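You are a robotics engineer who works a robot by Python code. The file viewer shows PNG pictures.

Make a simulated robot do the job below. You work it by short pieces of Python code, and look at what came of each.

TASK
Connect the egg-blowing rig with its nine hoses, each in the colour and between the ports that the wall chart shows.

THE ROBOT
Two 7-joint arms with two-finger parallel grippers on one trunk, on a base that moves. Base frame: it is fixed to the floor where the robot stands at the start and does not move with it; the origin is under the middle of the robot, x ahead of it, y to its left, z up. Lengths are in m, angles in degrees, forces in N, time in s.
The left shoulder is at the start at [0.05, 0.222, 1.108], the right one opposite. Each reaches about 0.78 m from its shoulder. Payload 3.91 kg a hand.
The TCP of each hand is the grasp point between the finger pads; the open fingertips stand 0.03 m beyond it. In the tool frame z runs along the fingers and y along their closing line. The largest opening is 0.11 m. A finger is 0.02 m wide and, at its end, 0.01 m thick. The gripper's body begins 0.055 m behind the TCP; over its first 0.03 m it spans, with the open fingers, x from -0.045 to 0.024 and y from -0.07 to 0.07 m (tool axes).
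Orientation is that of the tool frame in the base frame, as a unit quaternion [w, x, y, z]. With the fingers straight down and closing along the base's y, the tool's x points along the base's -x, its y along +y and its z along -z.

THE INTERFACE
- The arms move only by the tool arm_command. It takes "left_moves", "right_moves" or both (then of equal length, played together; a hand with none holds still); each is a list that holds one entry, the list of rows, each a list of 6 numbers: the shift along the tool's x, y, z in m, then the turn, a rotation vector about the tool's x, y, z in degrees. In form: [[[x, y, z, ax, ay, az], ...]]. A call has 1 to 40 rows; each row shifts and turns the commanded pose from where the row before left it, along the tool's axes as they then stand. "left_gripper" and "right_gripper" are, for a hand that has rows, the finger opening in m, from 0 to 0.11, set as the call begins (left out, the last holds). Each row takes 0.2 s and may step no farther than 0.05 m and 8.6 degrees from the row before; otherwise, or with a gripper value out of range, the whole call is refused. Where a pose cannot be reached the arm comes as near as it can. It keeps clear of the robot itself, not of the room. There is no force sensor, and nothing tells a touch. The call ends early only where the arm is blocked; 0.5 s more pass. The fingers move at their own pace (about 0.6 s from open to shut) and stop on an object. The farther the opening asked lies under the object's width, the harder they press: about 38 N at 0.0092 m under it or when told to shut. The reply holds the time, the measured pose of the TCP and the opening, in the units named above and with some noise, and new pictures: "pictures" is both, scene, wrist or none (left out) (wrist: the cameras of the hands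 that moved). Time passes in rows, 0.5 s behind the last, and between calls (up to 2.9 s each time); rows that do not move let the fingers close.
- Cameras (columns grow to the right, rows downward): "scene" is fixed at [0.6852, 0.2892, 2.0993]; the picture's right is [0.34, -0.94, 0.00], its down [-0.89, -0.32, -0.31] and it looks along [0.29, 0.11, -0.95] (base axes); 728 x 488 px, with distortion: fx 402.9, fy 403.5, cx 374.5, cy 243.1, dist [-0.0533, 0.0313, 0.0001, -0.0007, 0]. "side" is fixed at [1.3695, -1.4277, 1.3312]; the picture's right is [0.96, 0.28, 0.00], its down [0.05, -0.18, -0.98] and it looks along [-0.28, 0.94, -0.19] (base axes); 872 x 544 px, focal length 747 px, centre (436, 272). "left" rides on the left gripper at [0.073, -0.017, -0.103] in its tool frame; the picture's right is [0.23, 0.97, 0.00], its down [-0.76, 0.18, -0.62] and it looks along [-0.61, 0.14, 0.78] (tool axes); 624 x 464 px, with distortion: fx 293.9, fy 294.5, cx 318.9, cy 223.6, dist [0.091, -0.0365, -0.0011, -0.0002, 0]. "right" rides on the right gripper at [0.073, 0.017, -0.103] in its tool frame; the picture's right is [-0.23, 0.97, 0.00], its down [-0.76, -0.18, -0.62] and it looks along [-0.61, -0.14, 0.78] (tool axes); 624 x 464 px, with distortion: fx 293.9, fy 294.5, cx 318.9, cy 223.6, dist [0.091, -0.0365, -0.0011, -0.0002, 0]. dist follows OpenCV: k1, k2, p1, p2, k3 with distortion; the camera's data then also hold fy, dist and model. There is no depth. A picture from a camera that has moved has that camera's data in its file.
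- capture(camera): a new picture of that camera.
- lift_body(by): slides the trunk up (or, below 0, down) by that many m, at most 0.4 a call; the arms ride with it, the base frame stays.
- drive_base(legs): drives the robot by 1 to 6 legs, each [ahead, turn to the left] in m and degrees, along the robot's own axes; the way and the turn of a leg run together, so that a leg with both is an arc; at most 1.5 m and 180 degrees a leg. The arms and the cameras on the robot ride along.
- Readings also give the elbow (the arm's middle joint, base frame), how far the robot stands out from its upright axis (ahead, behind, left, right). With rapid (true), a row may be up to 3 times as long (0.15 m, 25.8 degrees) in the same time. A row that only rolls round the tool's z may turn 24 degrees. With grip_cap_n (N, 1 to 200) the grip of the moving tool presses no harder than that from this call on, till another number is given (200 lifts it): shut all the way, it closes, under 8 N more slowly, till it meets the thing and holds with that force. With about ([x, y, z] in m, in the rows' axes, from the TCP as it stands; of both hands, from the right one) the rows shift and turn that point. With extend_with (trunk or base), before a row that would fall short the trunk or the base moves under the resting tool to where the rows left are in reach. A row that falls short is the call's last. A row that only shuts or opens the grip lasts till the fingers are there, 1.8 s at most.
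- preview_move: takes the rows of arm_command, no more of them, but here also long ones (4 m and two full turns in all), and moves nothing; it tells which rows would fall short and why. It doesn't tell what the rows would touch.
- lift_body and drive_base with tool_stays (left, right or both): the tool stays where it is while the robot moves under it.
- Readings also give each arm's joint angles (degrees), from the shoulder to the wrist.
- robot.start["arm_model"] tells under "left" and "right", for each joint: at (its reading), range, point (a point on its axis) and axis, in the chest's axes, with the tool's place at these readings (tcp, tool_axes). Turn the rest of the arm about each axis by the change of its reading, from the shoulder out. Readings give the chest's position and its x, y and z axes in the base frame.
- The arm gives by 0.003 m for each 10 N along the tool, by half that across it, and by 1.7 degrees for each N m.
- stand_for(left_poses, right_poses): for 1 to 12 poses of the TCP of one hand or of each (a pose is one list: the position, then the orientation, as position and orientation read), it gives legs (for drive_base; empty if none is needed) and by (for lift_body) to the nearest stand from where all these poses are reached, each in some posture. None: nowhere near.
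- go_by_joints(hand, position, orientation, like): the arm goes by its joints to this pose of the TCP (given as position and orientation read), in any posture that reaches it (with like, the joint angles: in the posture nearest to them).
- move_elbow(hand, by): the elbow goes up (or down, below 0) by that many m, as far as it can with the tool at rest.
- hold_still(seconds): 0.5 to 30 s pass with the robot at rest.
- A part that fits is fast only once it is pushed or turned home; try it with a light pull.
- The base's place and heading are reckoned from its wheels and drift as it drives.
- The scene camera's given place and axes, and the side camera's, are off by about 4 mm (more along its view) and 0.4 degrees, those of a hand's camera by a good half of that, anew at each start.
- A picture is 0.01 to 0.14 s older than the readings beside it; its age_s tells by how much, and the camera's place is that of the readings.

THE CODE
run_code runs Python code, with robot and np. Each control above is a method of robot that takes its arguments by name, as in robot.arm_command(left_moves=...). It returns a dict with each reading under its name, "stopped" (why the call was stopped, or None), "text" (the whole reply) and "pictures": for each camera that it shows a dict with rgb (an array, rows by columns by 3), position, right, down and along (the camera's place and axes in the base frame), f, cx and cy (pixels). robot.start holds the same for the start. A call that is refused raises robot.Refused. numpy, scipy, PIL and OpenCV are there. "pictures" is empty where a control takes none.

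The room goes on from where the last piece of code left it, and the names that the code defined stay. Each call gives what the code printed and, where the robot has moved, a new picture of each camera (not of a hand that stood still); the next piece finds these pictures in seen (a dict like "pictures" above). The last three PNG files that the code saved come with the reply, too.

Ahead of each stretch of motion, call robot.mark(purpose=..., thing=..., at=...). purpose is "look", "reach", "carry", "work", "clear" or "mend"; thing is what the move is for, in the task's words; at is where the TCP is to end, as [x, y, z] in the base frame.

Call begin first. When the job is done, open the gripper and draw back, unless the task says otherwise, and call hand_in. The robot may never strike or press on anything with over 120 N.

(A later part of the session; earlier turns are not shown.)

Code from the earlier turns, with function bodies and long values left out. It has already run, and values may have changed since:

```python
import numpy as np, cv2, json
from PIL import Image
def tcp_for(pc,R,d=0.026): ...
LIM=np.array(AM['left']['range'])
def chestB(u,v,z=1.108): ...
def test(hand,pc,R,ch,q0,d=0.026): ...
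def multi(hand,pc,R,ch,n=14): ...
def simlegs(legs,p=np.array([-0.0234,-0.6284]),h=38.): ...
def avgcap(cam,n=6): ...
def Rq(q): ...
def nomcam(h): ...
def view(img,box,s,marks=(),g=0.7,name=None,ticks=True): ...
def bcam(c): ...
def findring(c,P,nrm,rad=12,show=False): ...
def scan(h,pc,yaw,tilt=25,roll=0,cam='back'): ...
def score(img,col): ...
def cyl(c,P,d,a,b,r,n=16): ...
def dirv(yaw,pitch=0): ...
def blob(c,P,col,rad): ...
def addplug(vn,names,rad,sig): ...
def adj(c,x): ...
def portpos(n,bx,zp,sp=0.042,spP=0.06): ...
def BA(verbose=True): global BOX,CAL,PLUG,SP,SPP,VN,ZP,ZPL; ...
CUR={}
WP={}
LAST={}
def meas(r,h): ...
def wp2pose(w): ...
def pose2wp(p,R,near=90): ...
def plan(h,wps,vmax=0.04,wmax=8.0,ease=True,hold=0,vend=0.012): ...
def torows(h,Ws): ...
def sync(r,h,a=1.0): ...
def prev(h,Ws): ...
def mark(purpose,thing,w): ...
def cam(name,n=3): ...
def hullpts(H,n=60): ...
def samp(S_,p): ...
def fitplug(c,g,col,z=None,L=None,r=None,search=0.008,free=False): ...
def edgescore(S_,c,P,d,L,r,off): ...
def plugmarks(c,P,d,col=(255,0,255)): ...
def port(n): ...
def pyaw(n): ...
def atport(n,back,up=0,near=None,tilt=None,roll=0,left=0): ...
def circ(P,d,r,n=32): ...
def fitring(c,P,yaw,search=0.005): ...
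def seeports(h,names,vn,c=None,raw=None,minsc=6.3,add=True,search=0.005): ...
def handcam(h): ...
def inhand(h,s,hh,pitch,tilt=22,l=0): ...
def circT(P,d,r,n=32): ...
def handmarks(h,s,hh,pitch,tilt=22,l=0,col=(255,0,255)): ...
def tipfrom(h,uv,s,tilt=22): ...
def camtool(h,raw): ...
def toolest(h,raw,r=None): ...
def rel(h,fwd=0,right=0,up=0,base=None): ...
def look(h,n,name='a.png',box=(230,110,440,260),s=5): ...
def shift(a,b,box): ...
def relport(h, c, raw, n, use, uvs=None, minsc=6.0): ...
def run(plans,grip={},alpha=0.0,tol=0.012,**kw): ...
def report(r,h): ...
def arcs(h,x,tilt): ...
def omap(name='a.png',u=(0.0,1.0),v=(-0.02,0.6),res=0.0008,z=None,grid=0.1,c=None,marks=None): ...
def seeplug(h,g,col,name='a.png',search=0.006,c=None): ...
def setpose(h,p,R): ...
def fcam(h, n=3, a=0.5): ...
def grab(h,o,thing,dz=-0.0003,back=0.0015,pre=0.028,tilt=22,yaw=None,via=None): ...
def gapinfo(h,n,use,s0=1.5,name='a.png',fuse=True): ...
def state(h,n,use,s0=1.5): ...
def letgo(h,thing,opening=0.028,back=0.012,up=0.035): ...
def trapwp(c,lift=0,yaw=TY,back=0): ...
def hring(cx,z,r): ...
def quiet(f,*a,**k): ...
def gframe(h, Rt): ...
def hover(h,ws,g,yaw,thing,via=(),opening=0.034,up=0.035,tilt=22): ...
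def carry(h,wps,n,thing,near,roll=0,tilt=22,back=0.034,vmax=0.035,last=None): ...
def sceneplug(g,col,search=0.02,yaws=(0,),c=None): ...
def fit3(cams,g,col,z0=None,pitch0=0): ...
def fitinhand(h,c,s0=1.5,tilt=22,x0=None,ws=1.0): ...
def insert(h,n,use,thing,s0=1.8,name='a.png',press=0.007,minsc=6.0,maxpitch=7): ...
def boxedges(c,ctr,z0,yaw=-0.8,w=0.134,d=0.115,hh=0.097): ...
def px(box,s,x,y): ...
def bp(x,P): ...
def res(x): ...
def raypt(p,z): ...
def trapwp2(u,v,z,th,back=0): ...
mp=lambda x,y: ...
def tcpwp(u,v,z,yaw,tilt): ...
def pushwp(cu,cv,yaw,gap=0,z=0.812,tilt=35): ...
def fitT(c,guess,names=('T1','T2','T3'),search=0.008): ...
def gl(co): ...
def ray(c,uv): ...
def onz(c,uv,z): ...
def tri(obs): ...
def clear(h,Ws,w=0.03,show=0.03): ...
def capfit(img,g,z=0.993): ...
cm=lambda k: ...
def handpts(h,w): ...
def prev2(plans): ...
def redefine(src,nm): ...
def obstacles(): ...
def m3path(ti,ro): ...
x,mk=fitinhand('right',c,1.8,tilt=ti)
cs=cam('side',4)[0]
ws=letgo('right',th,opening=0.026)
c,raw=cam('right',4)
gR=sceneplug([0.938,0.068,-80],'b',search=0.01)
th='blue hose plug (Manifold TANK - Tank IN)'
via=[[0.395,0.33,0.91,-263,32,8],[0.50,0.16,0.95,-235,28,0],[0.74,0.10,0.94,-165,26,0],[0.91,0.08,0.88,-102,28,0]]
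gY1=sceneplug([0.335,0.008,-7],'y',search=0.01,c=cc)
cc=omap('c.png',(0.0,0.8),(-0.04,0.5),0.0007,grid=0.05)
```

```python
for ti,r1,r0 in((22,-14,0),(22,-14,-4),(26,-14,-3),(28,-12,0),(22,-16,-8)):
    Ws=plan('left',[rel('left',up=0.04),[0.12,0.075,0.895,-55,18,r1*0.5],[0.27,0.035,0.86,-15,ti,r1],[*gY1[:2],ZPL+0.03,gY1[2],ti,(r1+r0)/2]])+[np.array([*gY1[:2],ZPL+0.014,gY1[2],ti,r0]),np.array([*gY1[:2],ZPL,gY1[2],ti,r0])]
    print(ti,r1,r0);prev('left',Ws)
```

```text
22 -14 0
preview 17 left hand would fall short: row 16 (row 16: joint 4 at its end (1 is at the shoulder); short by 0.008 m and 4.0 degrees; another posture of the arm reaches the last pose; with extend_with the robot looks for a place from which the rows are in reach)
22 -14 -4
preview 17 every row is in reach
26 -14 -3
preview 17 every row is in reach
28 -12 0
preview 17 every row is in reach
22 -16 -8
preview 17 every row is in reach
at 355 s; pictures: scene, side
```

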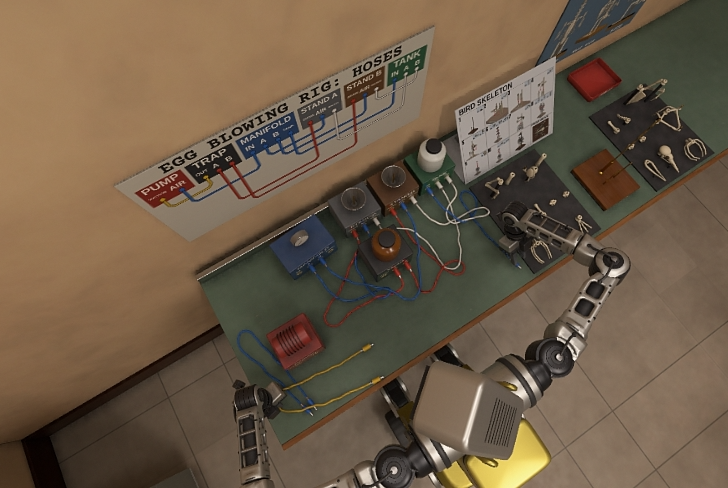

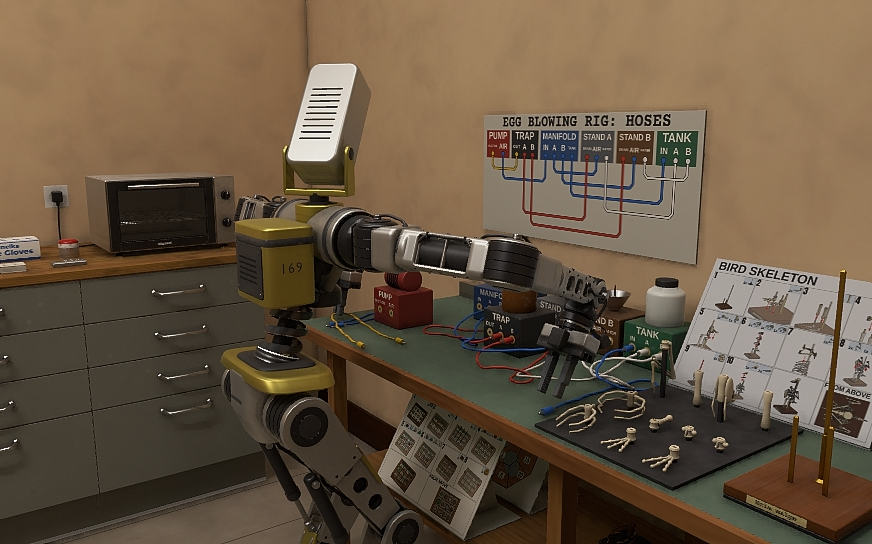

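```python
mark('clear','yellow hose',rel('left',up=0.04))
r=run({'left':[rel('left',up=0.001)]},{'left':0.028})
cc=cam('scene',4)[0];gY1=sceneplug(gY1,'y',search=0.02,c=cc)
thY='yellow hose plug (Pump SUCTION - Trap OUT)'
ti=28
Ws=plan('left',[rel('left',up=0.04),[0.12,0.075,0.895,-55,20,-6],[0.27,gY1[1]+0.028,0.86,-15,ti,-12],[*gY1[:2],ZPL+0.033,gY1[2],ti,-7]])
wl=np.array([*gY1[:2],ZPL,gY1[2],ti,-1.5]);m=clear('left',Ws,0.03)
if prev('left',Ws+[wl]) and m>0.01:
    mark('reach',thY,wl);r=run({'left':Ws})
    c,raw=fcam('left');o=seeplug('left',gY1,'y',c=c)
```

```text
left t 356.4 G [0.0391 0.1034 0.7973] err [-0.9 -1.6 -0.7] deg [-0.   0.1  0.1] w 0.0277 q [83, 86, -102, 100, 92, -82, -153] cz 1.1092 
scene plug [ 0.3352  0.0069 -7.5988] 6.5
clear: {('P', 'body'): (28, 0, [0.024, 0.07, -0.055])} of 15
preview 16 every row is in reach
left t 359.8 G [0.3366 0.0044 0.821 ] err [ 1.5 -2.4 -0.8] deg [-0.2  0.   0. ] w 0.0277 q [76, 76, -102, 141, 90, -57, -36] cz 1.1095 
plug [ 0.3321  0.0073 -7.4985] moved [-3.1  0.3] score 8.2
at 360 s; pictures: scene, left, side, a.png
```

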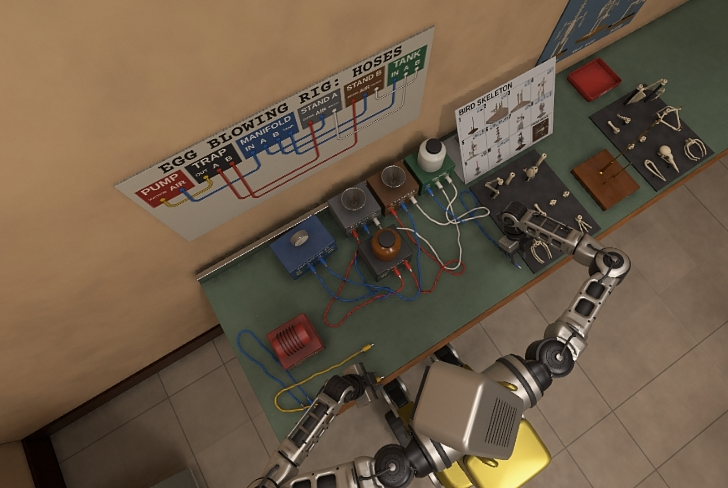

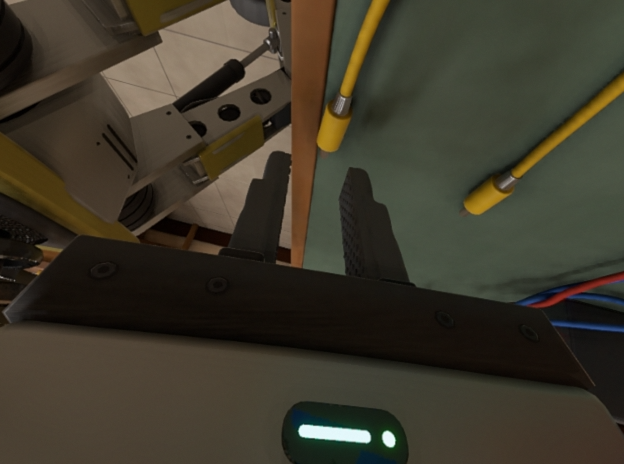

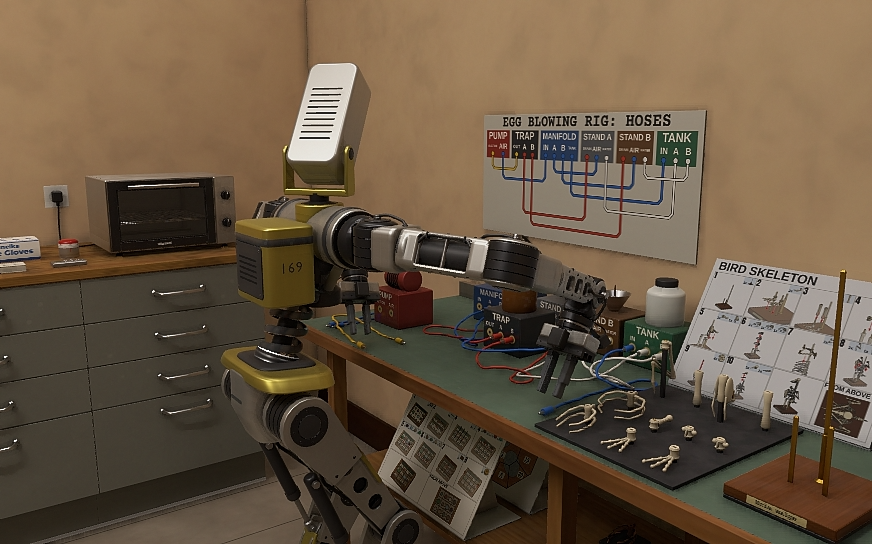

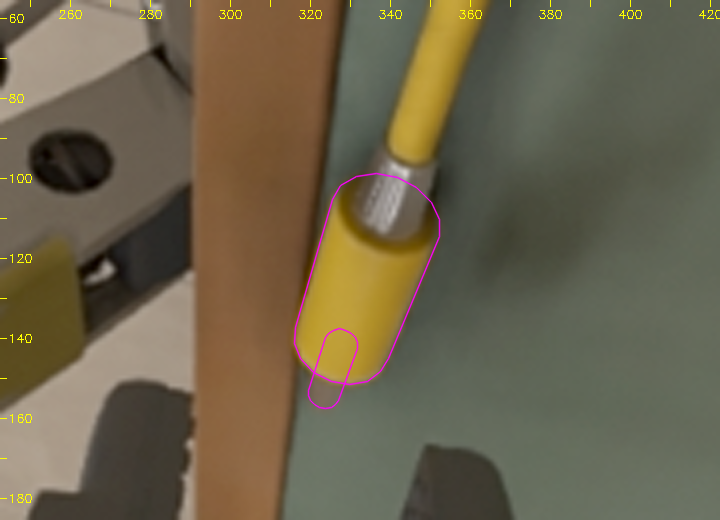

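```python
d=dirv(o[2]);w=[o[0]-0.0015*d[0],o[1]-0.0015*d[1],ZPL+0.0013,o[2],ti,-1.5];mid=list(w);mid[2]+=0.014;mid[5]=-3
Ws=plan('left',[mid,w],vend=0.006);assert prev('left',Ws)
mark('reach',thY,w);r=run({'left':Ws},{'left':0.025});r=run({'left':[WP['left']]},{'left':0.0});assert 0.0105<r['left_gripper_width']<0.0145
wps=[[0.35,0.015,0.825,-3,ti,-8],[0.46,0.05,0.88,25,ti,-5],[0.525,0.14,0.885,70,ti,0]]
clear('left',plan('left',wps+[atport('T1',0.052,0.032,90,ti),atport('T1',0.034,0.003,90,ti)]),0.012)
r=carry('left',wps,'T1',thY,90,tilt=ti,last=atport('T1',0.05,0.03,90,ti))
c,raw=cam('left',3);o=relport('left',c,raw,'T1',['T1','T2','T3'],minsc=5.5);x,mk=fitinhand('left',c,1.8,tilt=ti)
view(c['rgb'],(285,135,350,240),5,mk,g=0.5,name='a.png')
cs=cam('side',4)[0];view(cs['rgb'],(330,270,570,420),5,g=0.6,name='b.png')
```

```text
preview 3 every row is in reach
left t 360.8 G [0.3309 0.0066 0.79  ] err [ 0.3 -0.7 -0.1] deg [-0.2 -0.  -0.1] w 0.0246 q [71, 78, -105, 141, 78, -50, -37] cz 1.1095 
left t 361.4 G [0.3304 0.0067 0.7899] err [-0.2 -0.9 -0.2] deg [ 0.2 -0.1  0.1] w 0.0122 q [70, 78, -105, 141, 78, -49, -37] cz 1.1095 
clear: {('T', 'finger'): (24, 16, [-0.01, 0.006, 0.03])} of 17
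preview 19 left hand would fall short: row 5, 6, 7, 8, 9, 10, 11 (row 5: joint 4 at its end (1 is at the shoulder); short by 0.032 m and 7.0 degrees; another posture of the arm reaches the last pose; with extend_with the robot looks for a place from which the rows are in reach)
Traceback (most recent call last):
  File "code132", line 6, in <module>
    r=carry('left',wps,'T1',thY,90,tilt=ti,last=atport('T1',0.05,0.03,90,ti))
  File "code53", line 4, in carry
    assert prev(h,Ws+[np.array(atport(n,0.004,0.002,near,tilt-3,roll))])
           ~~~~^^^^^^^^^^^^^^^^^^^^^^^^^^^^^^^^^^^^^^^^^^^^^^^^^^^^^^^^^
AssertionError
at 361 s; pictures: scene, left, side
```

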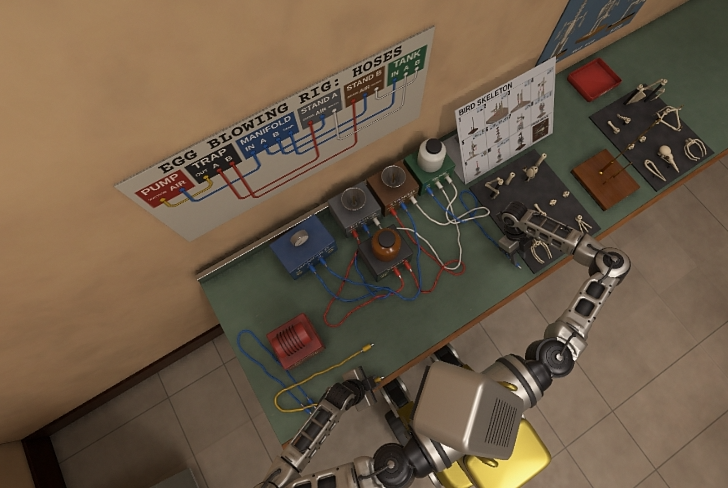

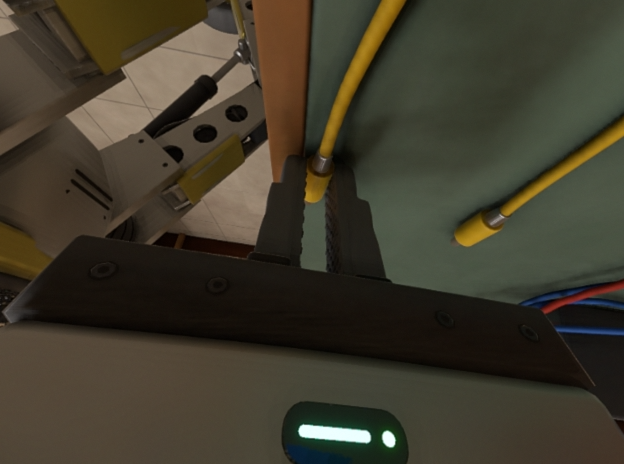

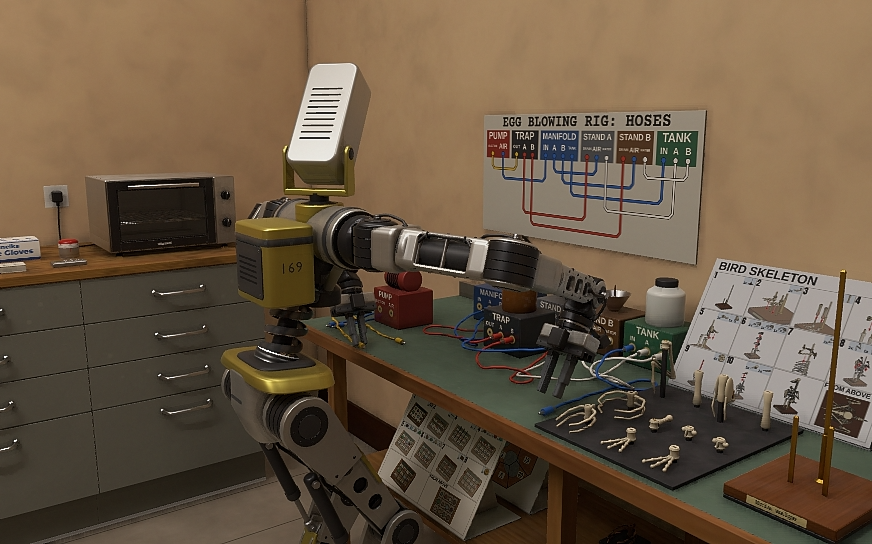

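```python
wps=[[0.35,0.022,0.822,-5,ti-3,-10],[0.46,0.065,0.87,10,20,-12],[0.525,0.15,0.885,60,24,-3]]
clear('left',plan('left',wps+[atport('T1',0.052,0.032,90,ti),atport('T1',0.034,0.003,90,ti)]),0.012)
r=carry('left',wps,'T1',thY,90,tilt=ti,last=atport('T1',0.05,0.03,90,ti))
c,raw=cam('left',3);o=relport('left',c,raw,'T1',['T1','T2','T3'],minsc=5.5);x,mk=fitinhand('left',c,1.8,tilt=ti)
view(c['rgb'],(285,135,350,240),5,mk,g=0.5,name='a.png')
cs=cam('side',4)[0];view(cs['rgb'],(330,270,570,420),5,g=0.6,name='b.png')
```

```text
clear: {('T', 'finger'): (24, 17, [-0.01, 0.006, 0.03])} of 18
preview 21 every row is in reach
left t 365.8 G [0.5311 0.2349 0.8239] err [-0.7 -0.5  1. ] deg [ 0.2 -0.1 -0.1] w 0.0122 q [84, 8, -103, 99, 53, -80, 98] cz 1.1131 
used ['T1', 'T2', 'T3'] pose fix [ 0.54 -0.08 -0.91 -0.03  0.3 ] sd [0.21 0.78 0.38] port in grip frame fwd,right,up [33.8 -0.1 -1. ]
in hand s,h,pitch,l [ 2.02 -2.21  1.62 -0.07] score 2.57
at 366 s; pictures: scene, left, side, a.png, b.png
```

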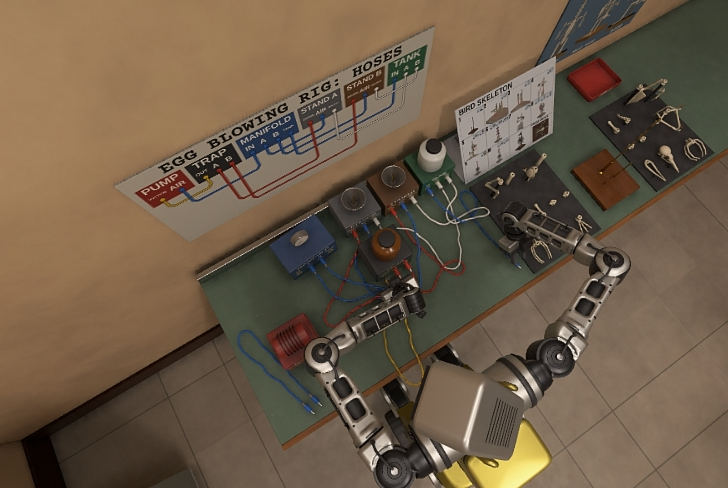

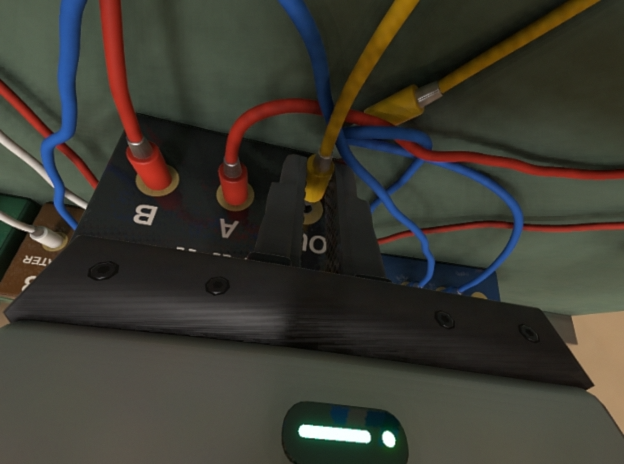

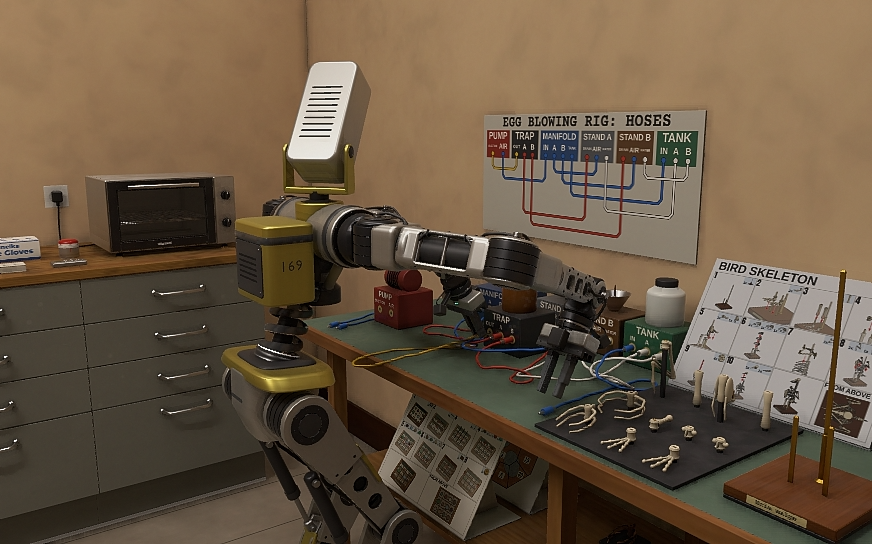

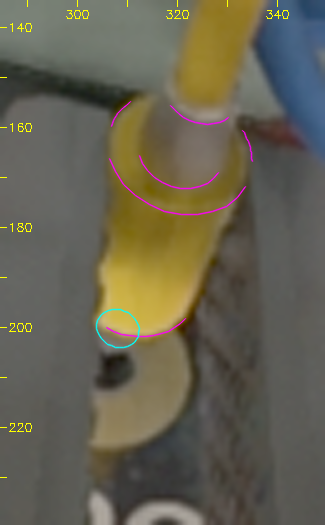

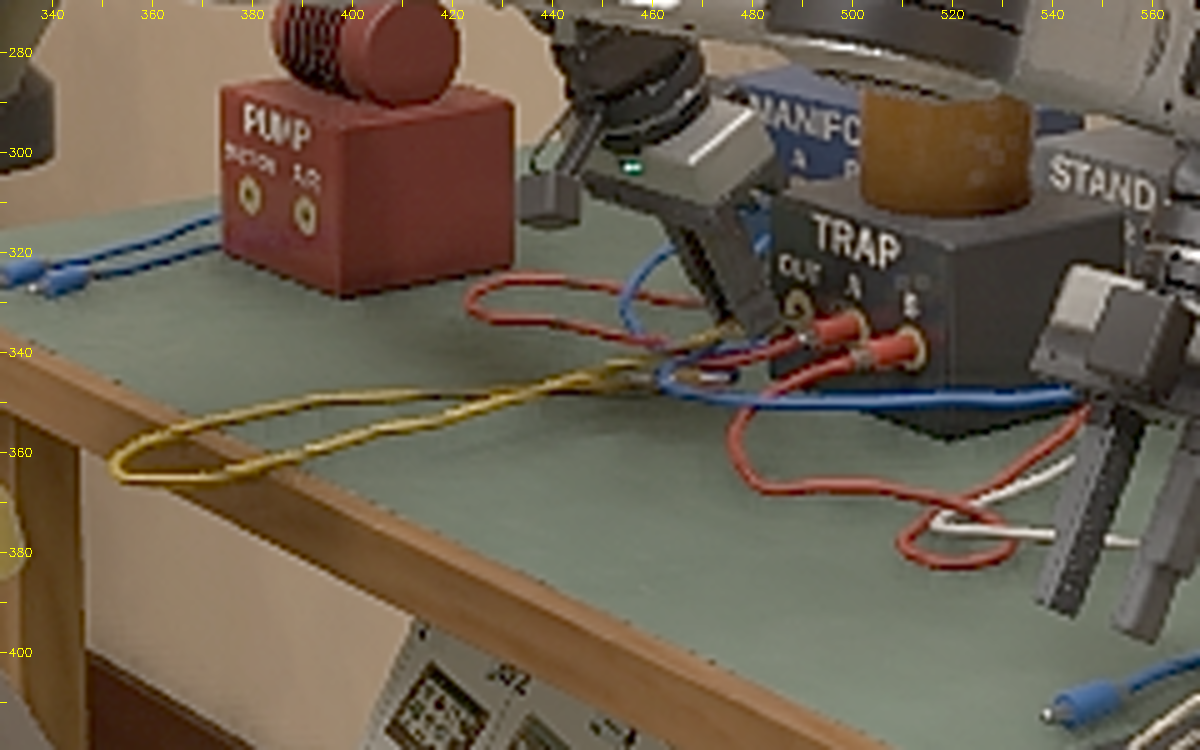

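```python
ok=insert('left','T1',['T1','T2','T3'],thY,minsc=5.5)
c,raw=cam('left',4);view(c['rgb'],(270,20,560,230),4,g=0.6,name='b.png')
```

```text
hand [ 2.  -2.2  1.7 -0.1] port [33.9 -0.1 -1. ] gap 5.4 right 0.1 up 2.9
hand [ 2.2 -2.4  0.1 -0.1] port [32.4  0.2 -4.3] gap 3.8 right 0.4 up -0.2
   port [32.6  2.1 -6.7] shoulder gap 18.4 give 2.7
NOT IN
at 368 s; pictures: scene, left, side, a.png, b.png
```

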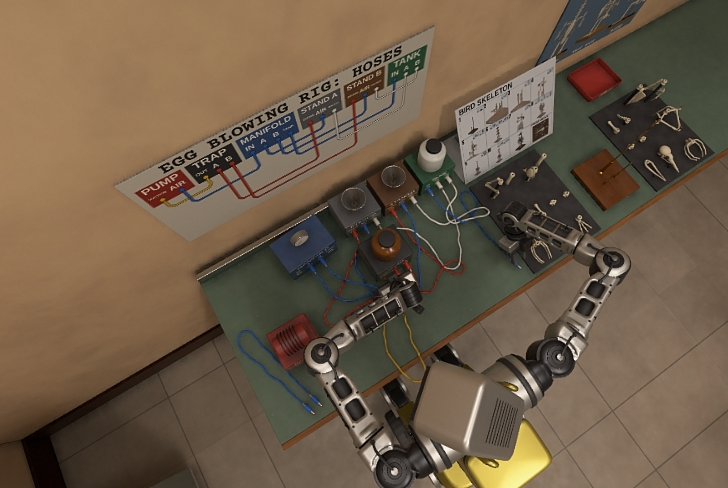

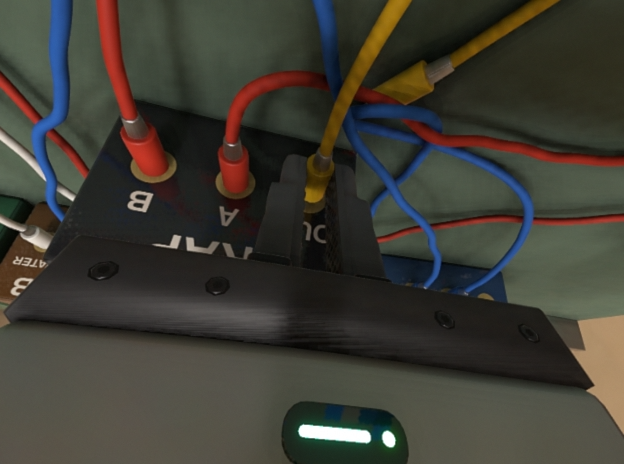

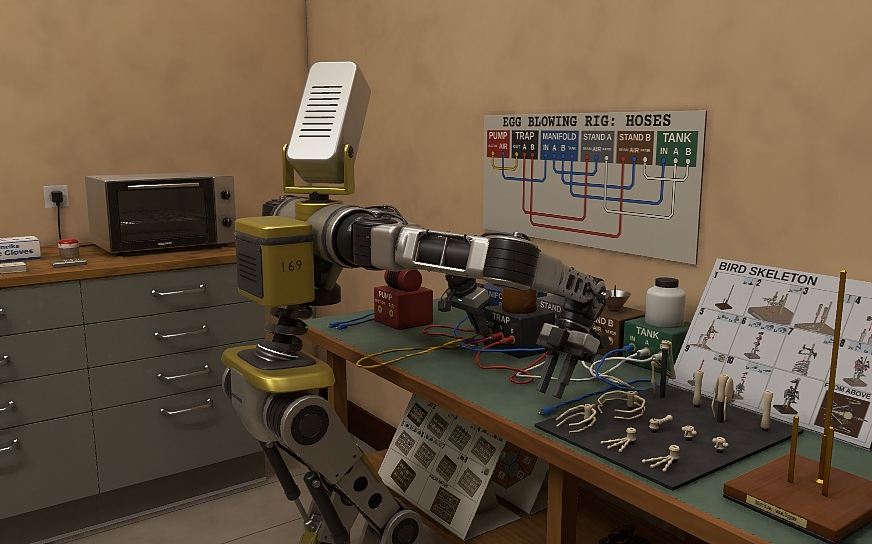

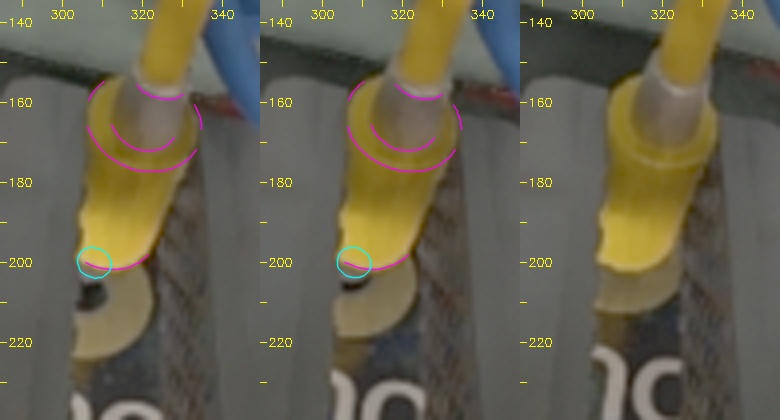

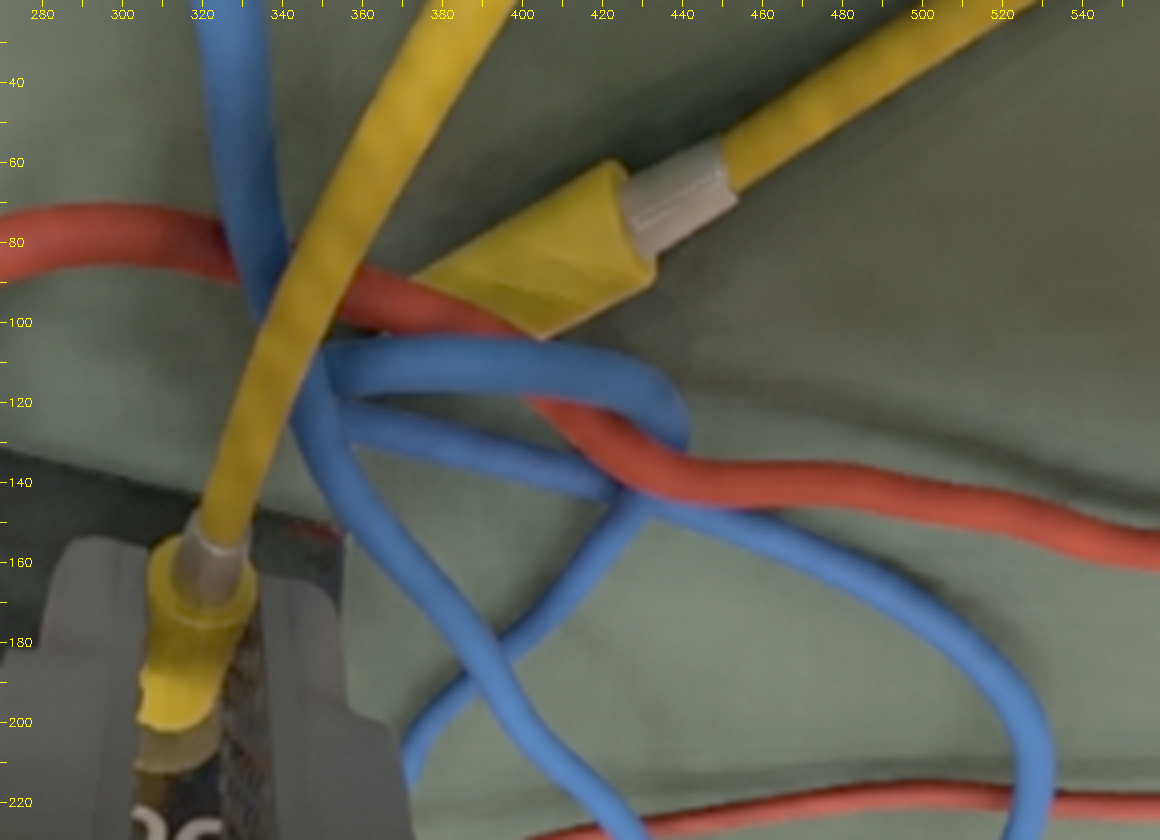

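```python
def finish(h,n,use,thing,press=0.007,minsc=5.5,name='a.png'):
    b,x,f0,e=LAST['ins'];ims=[]
    def depth():
        c,raw=cam(h,3);o=quiet(relport,h,c,raw,n,use,minsc=minsc);ims.append(view(c['rgb'],(285,135,350,240),4,g=0.5));Image.fromarray(np.hstack(ims)).save(name)
        give=-(meas(LAST['r'],h)[0]-CUR[h][0])@dirv(WP[h][3])*1e3
        print('   port',o.round(1),'shoulder gap %.1f give %.1f'%(o[0]-x[0]-12,give));return o,give
    go=lambda Ws:quiet(run,{h:Ws},tol=0.03)
    o,give=depth()
    if o[0]-x[0]-12>12.5: print('NOT IN');return False
    top=f0-x[0]-13.8+press*1e3
    go([rel(h,f/1e3,base=b) for f in np.linspace(e,top,6)[1:]]);o,give=depth()
    if give<5: top+=2.5;go([rel(h,top/1e3,base=b)]);o,give=depth()
    tr=f0-o[0];LAST['ins']=(b,x,f0,top);neutral=top-0.5*(give+top-tr)
    mark('work','light pull on '+thing,rel(h,(neutral-1.8)/1e3,base=b))
    go([rel(h,f/1e3,base=b) for f in(0.5*(top+neutral),neutral,neutral-1.8)])
    o2,g2=depth();ok=(o2[0]-o[0]<0.7) and (o2[0]-x[0]-12<3.6);print('SEATED' if ok else 'CHECK');return ok
ok=finish('left','T1',['T2','T3'],thY)
```

```text
port [24.5 -0.  -4.6] shoulder gap 10.3 give 2.7
   port [17.9 -0.1 -4. ] shoulder gap 3.7 give 9.7
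   port [17.6 -0.1 -4. ] shoulder gap 3.4 give -0.9
SEATED
at 370 s; pictures: scene, left, side, a.png
```

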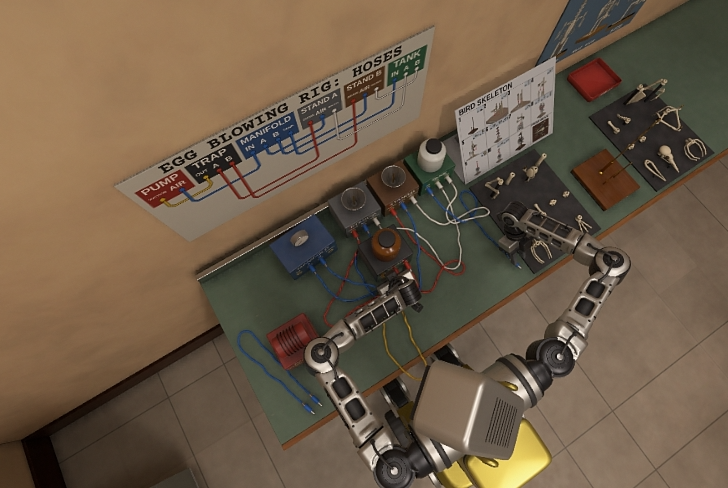

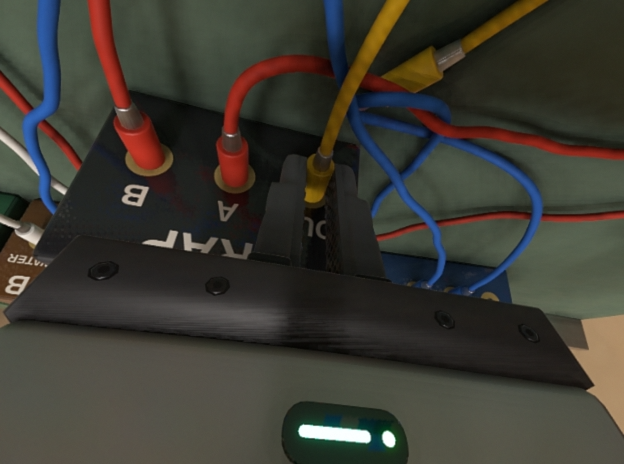

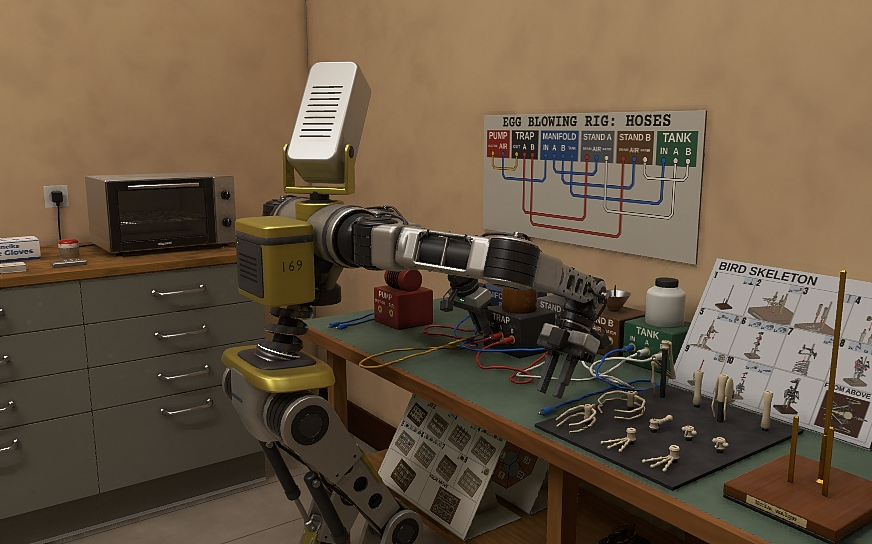

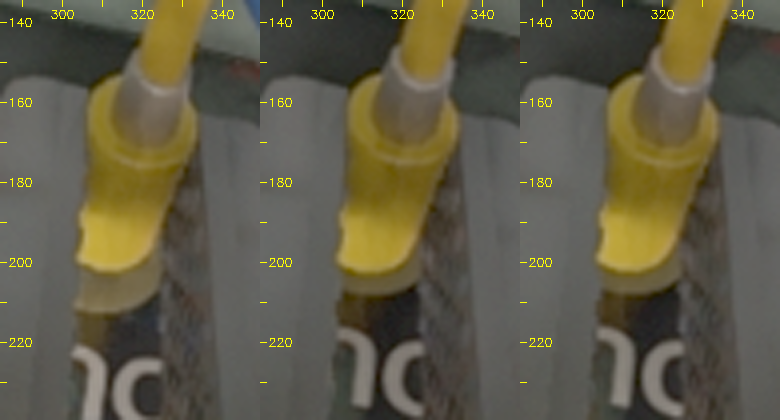

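```python
ws=letgo('left',thY,opening=0.026)
cl,raw=cam('left',4);view(cl['rgb'],(110,90,370,230),5,g=0.5,name='b.png')
p1=onz(cl,(440,63),ZPL);p2=onz(cl,(520,12),0.787);p3=onz(cl,(400,85),ZPL);print(p1,p2,p3,np.degrees(np.arctan2(*(p3-p1)[1::-1])))
cs=cam('side',6)[0];view(cs['rgb'],(430,315,510,365),14,g=0.6,name='c.png')
dd=(p3-p1)/np.linalg.norm(p3-p1);gY2=np.array([*(p1+0.012*dd)[:2],np.degrees(np.arctan2(dd[1],dd[0]))])
o=seeplug('left',gY2,'y',c=cl,search=0.004)
```

```text
left t 370.2 G [0.5325 0.2508 0.8263] err [ 0.1 -0.3  0.1] deg [ 0.2 -0.   0.1] w 0.0261 q [84, 8, -101, 95, 56, -79, 94] cz 1.1117 
[0.4927 0.2042 0.7888] [0.4762 0.1818 0.787 ] [0.5037 0.2179 0.7888] 51.08477877952449
plug [ 0.5007  0.2142 52.8009] moved [0.5 0.6] score 5.7
at 370 s; pictures: scene, left, side, b.png, c.png, a.png
```

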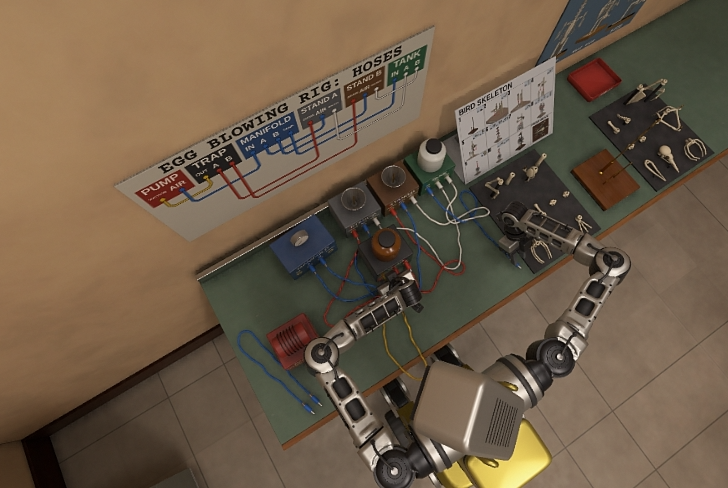

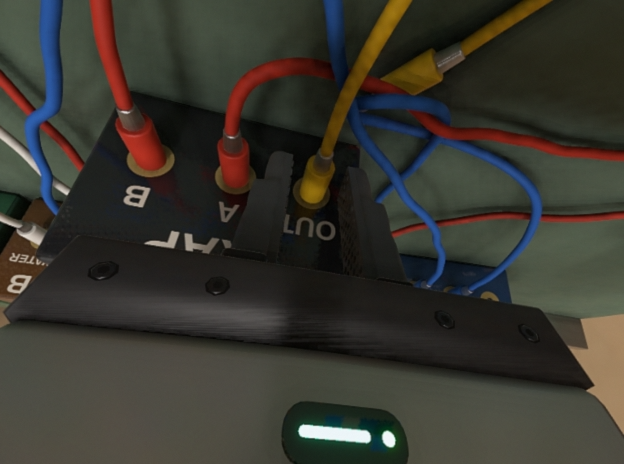

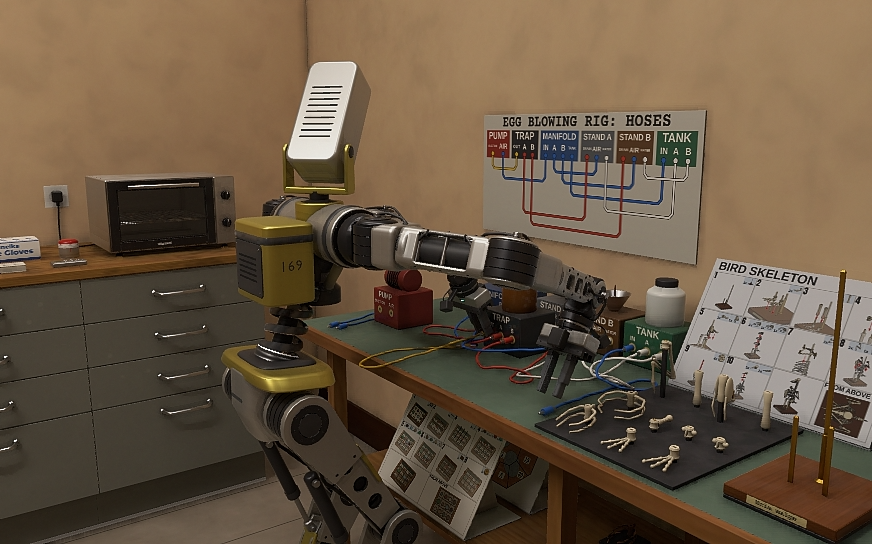

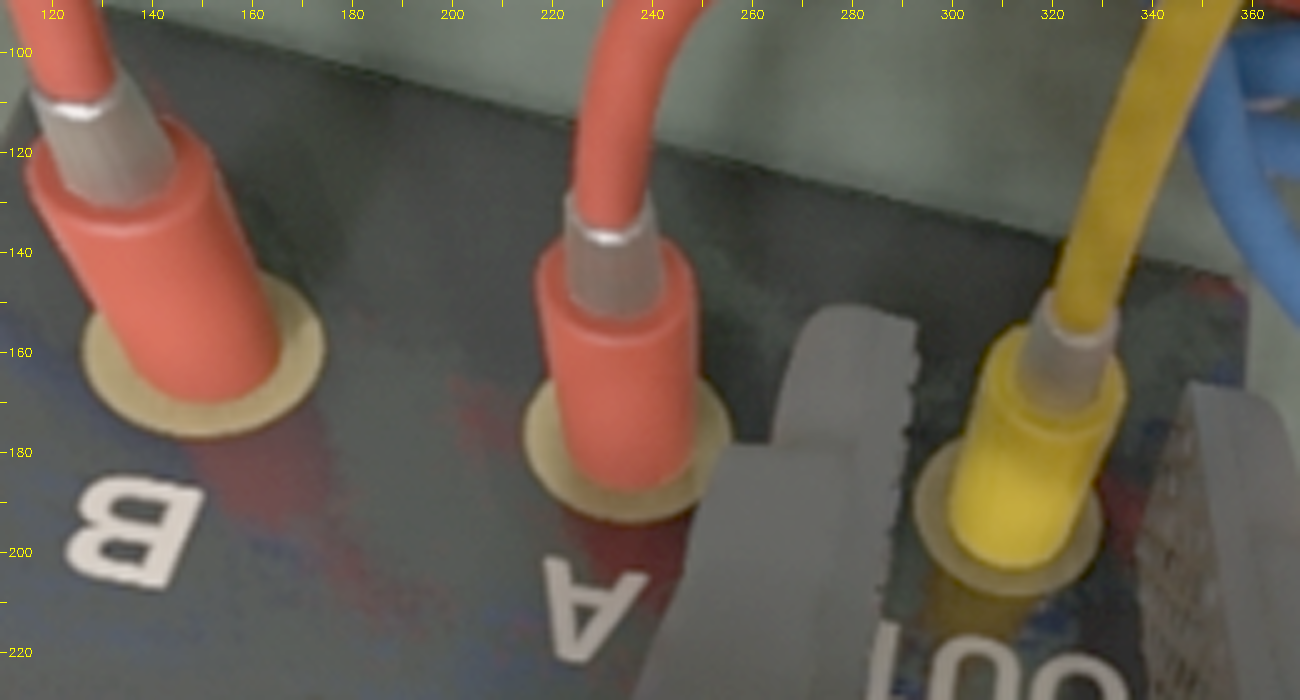

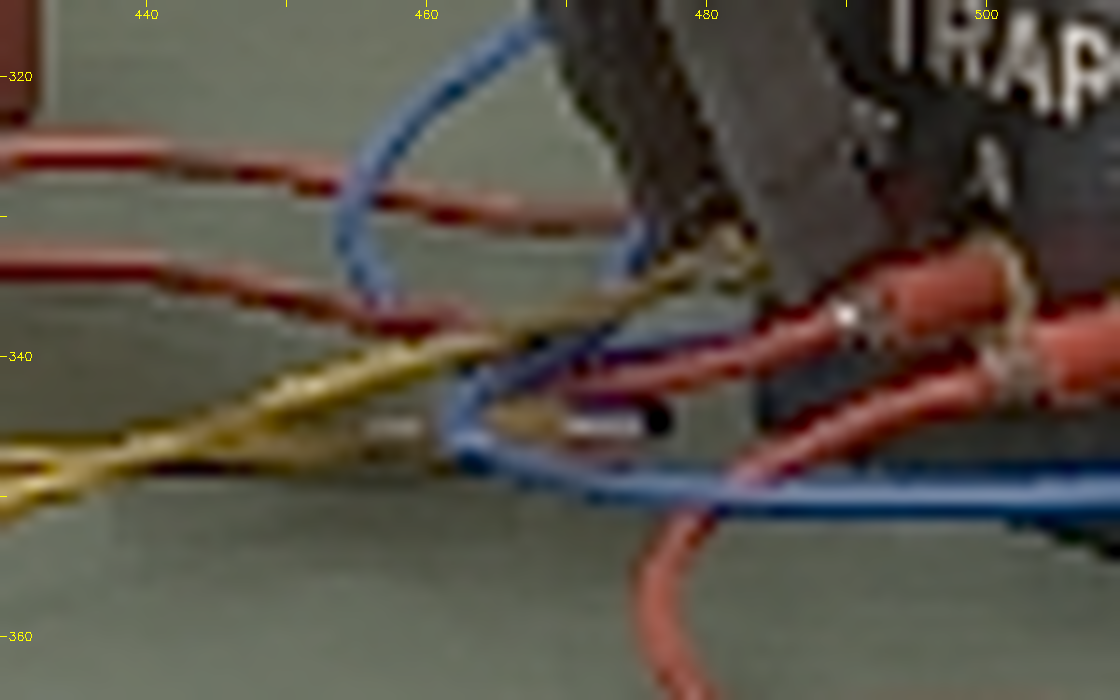

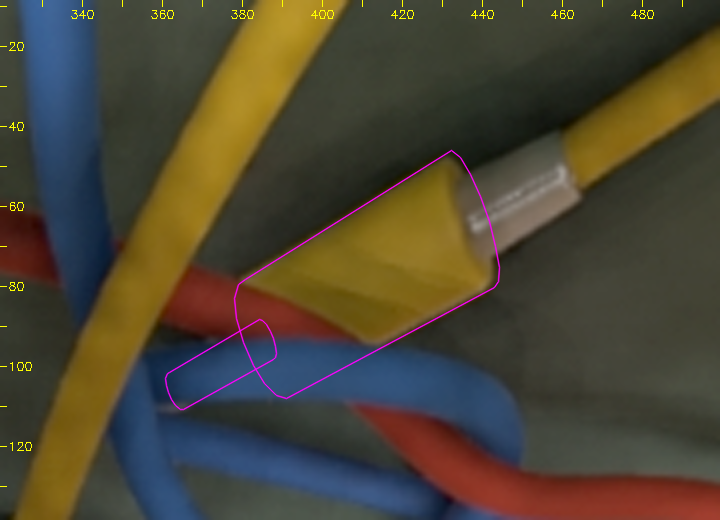

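```python
ti=30;oY=o.copy()
w0=rel('left',-0.0055,base=[oY[0],oY[1],ZPL+0.0012,oY[2],ti,0])
hv=rel('left',-0.032,up=0.018,base=w0)
Ws=plan('left',ws+[[0.505,0.205,0.875,75,ti,0],rel('left',-0.036,up=0.05,base=w0),hv],vend=0.007)
m=clear('left',Ws+[w0],0.026)
pp=[[0.46,0.16,0.81,55,ti,0],[0.36,0.14,0.86,65,22,-8],[0.22,0.12,0.87,82,24,-16]]
WPs=WP['left'].copy();WP['left']=w0;W3=plan('left',pp+[atport('P1',0.059,0.02,90,ti,-15),atport('P1',0.034,0.0015,90,ti,-15)]);WP['left']=WPs
clear('left',W3+[atport('P1',0.012,0,90,ti,-15)],0.012)
if prev('left',Ws+[w0]+W3+[np.array(atport('P1',0.004,0.002,90,ti-3,-15))]) and m>0.005:
    mark('reach',thY,w0);r=run({'left':Ws})
    c,raw=fcam('left');o=seeplug('left',oY,'y',c=c,search=0.004)
    cs=cam('side',6)[0];view(cs['rgb'],(420,305,510,365),12,g=0.6,name='c.png')
```

```text
clear: {('T', 'finger'): (10, 0, [-0.01, 0.023, 0.03]), ('Tbottle', 'finger'): (28, 0, [-0.01, -0.023, 0.03])} of 11
clear: {('P', 'finger'): (2, 14, [-0.01, 0.006, 0.03]), ('motor', 'finger'): (24, 14, [-0.01, 0.006, 0.03])} of 15
preview 26 every row is in reach
left t 372.7 G [0.4777 0.184  0.808 ] err [-0.3 -0.3  0.1] deg [ 0.   0.1 -0.1] w 0.0261 q [84, 31, -108, 121, 46, -61, 68] cz 1.1097 
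plug [ 0.4983  0.2112 51.7266] moved [-2.4 -3. ] score 8.1
at 373 s; pictures: scene, left, side, a.png, c.png
```

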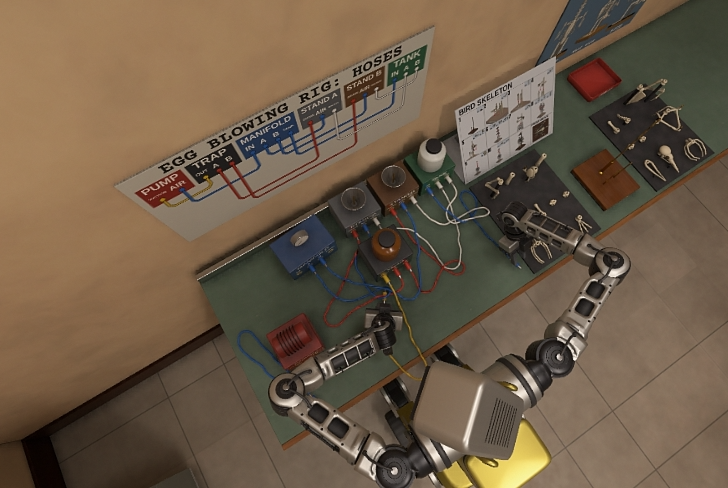

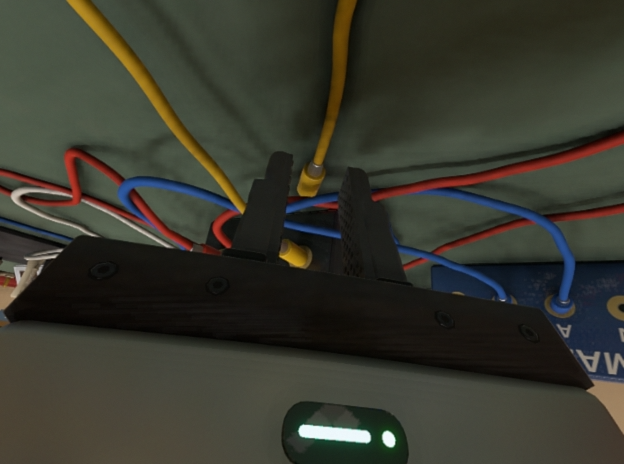

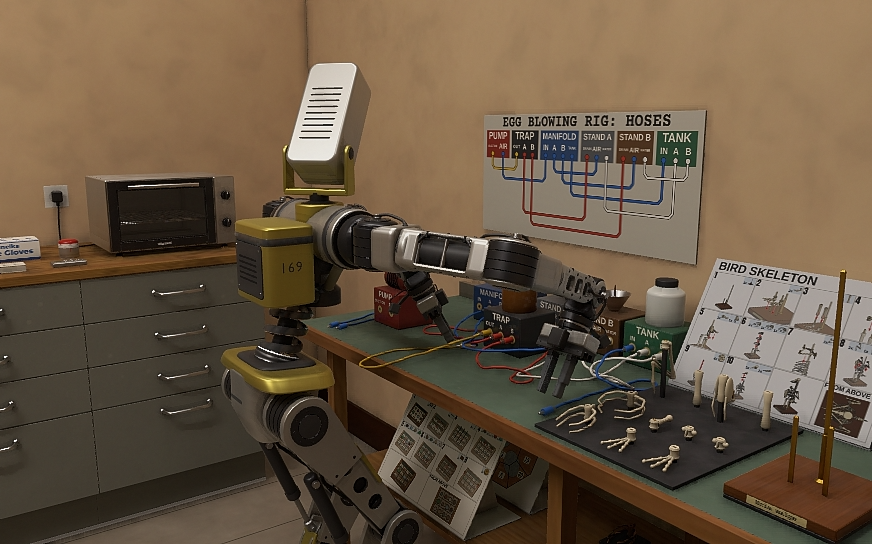

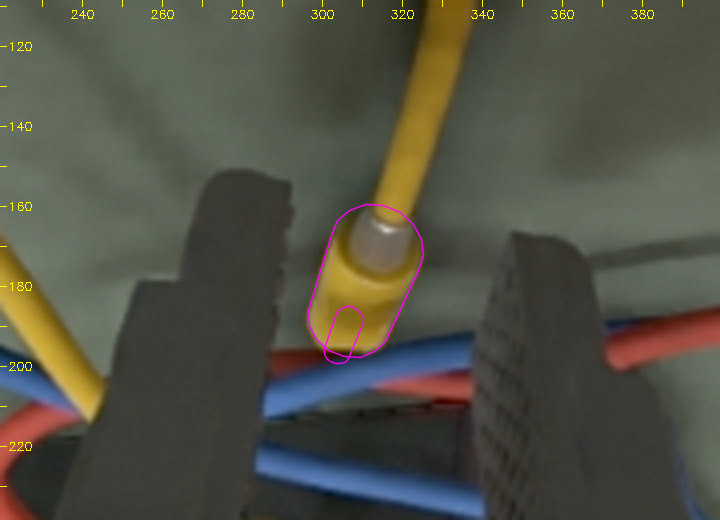

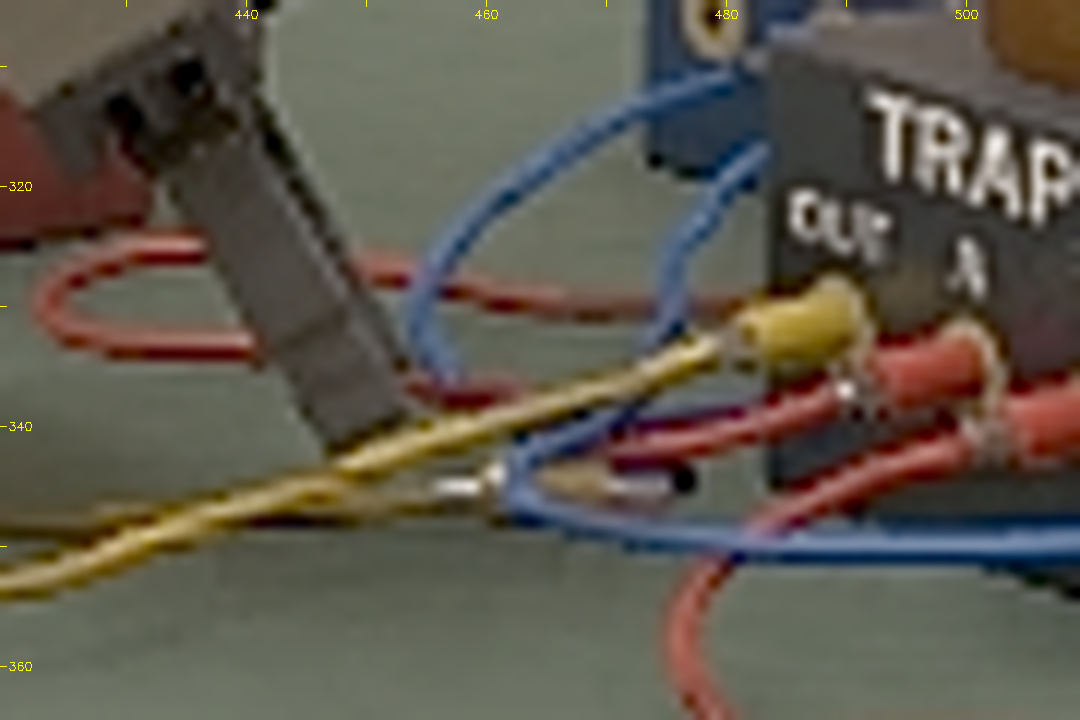

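```python
w0=rel('left',-0.0045,base=[0.4997,0.2130,ZPL+0.0012,52.2,ti,0])
Ws=plan('left',[rel('left',-0.02,up=0.003,base=w0),w0],vmax=0.012,vend=0.005)
r=run({'left':Ws})
c,raw=cam('left',3);im1=view(c['rgb'],(270,125,370,240),6,g=0.5)
r=run({'left':[WP['left']]},{'left':0.0})
c,raw=cam('left',3);x,mk=fitinhand('left',c,4.0,tilt=ti,ws=0.4)
Image.fromarray(np.hstack([im1,view(c['rgb'],(270,125,370,240),6,mk,g=0.5)])).save('a.png')
```

```text
left t 373.9 G [0.4978 0.2107 0.7906] err [0.9 1.3 0.7] deg [-0.   0.3 -0.1] w 0.0262 q [82, 26, -109, 112, 46, -57, 65] cz 1.1131 
left t 374.4 G [0.4977 0.2106 0.7908] err [0.8 1.2 0.9] deg [-0.   0.3 -0.1] w 0.0124 q [82, 26, -109, 112, 46, -57, 65] cz 1.1132 
in hand s,h,pitch,l [ 5.66 -2.59  3.84 -0.1 ] score 2.88
at 374 s; pictures: scene, left, side, a.png
```

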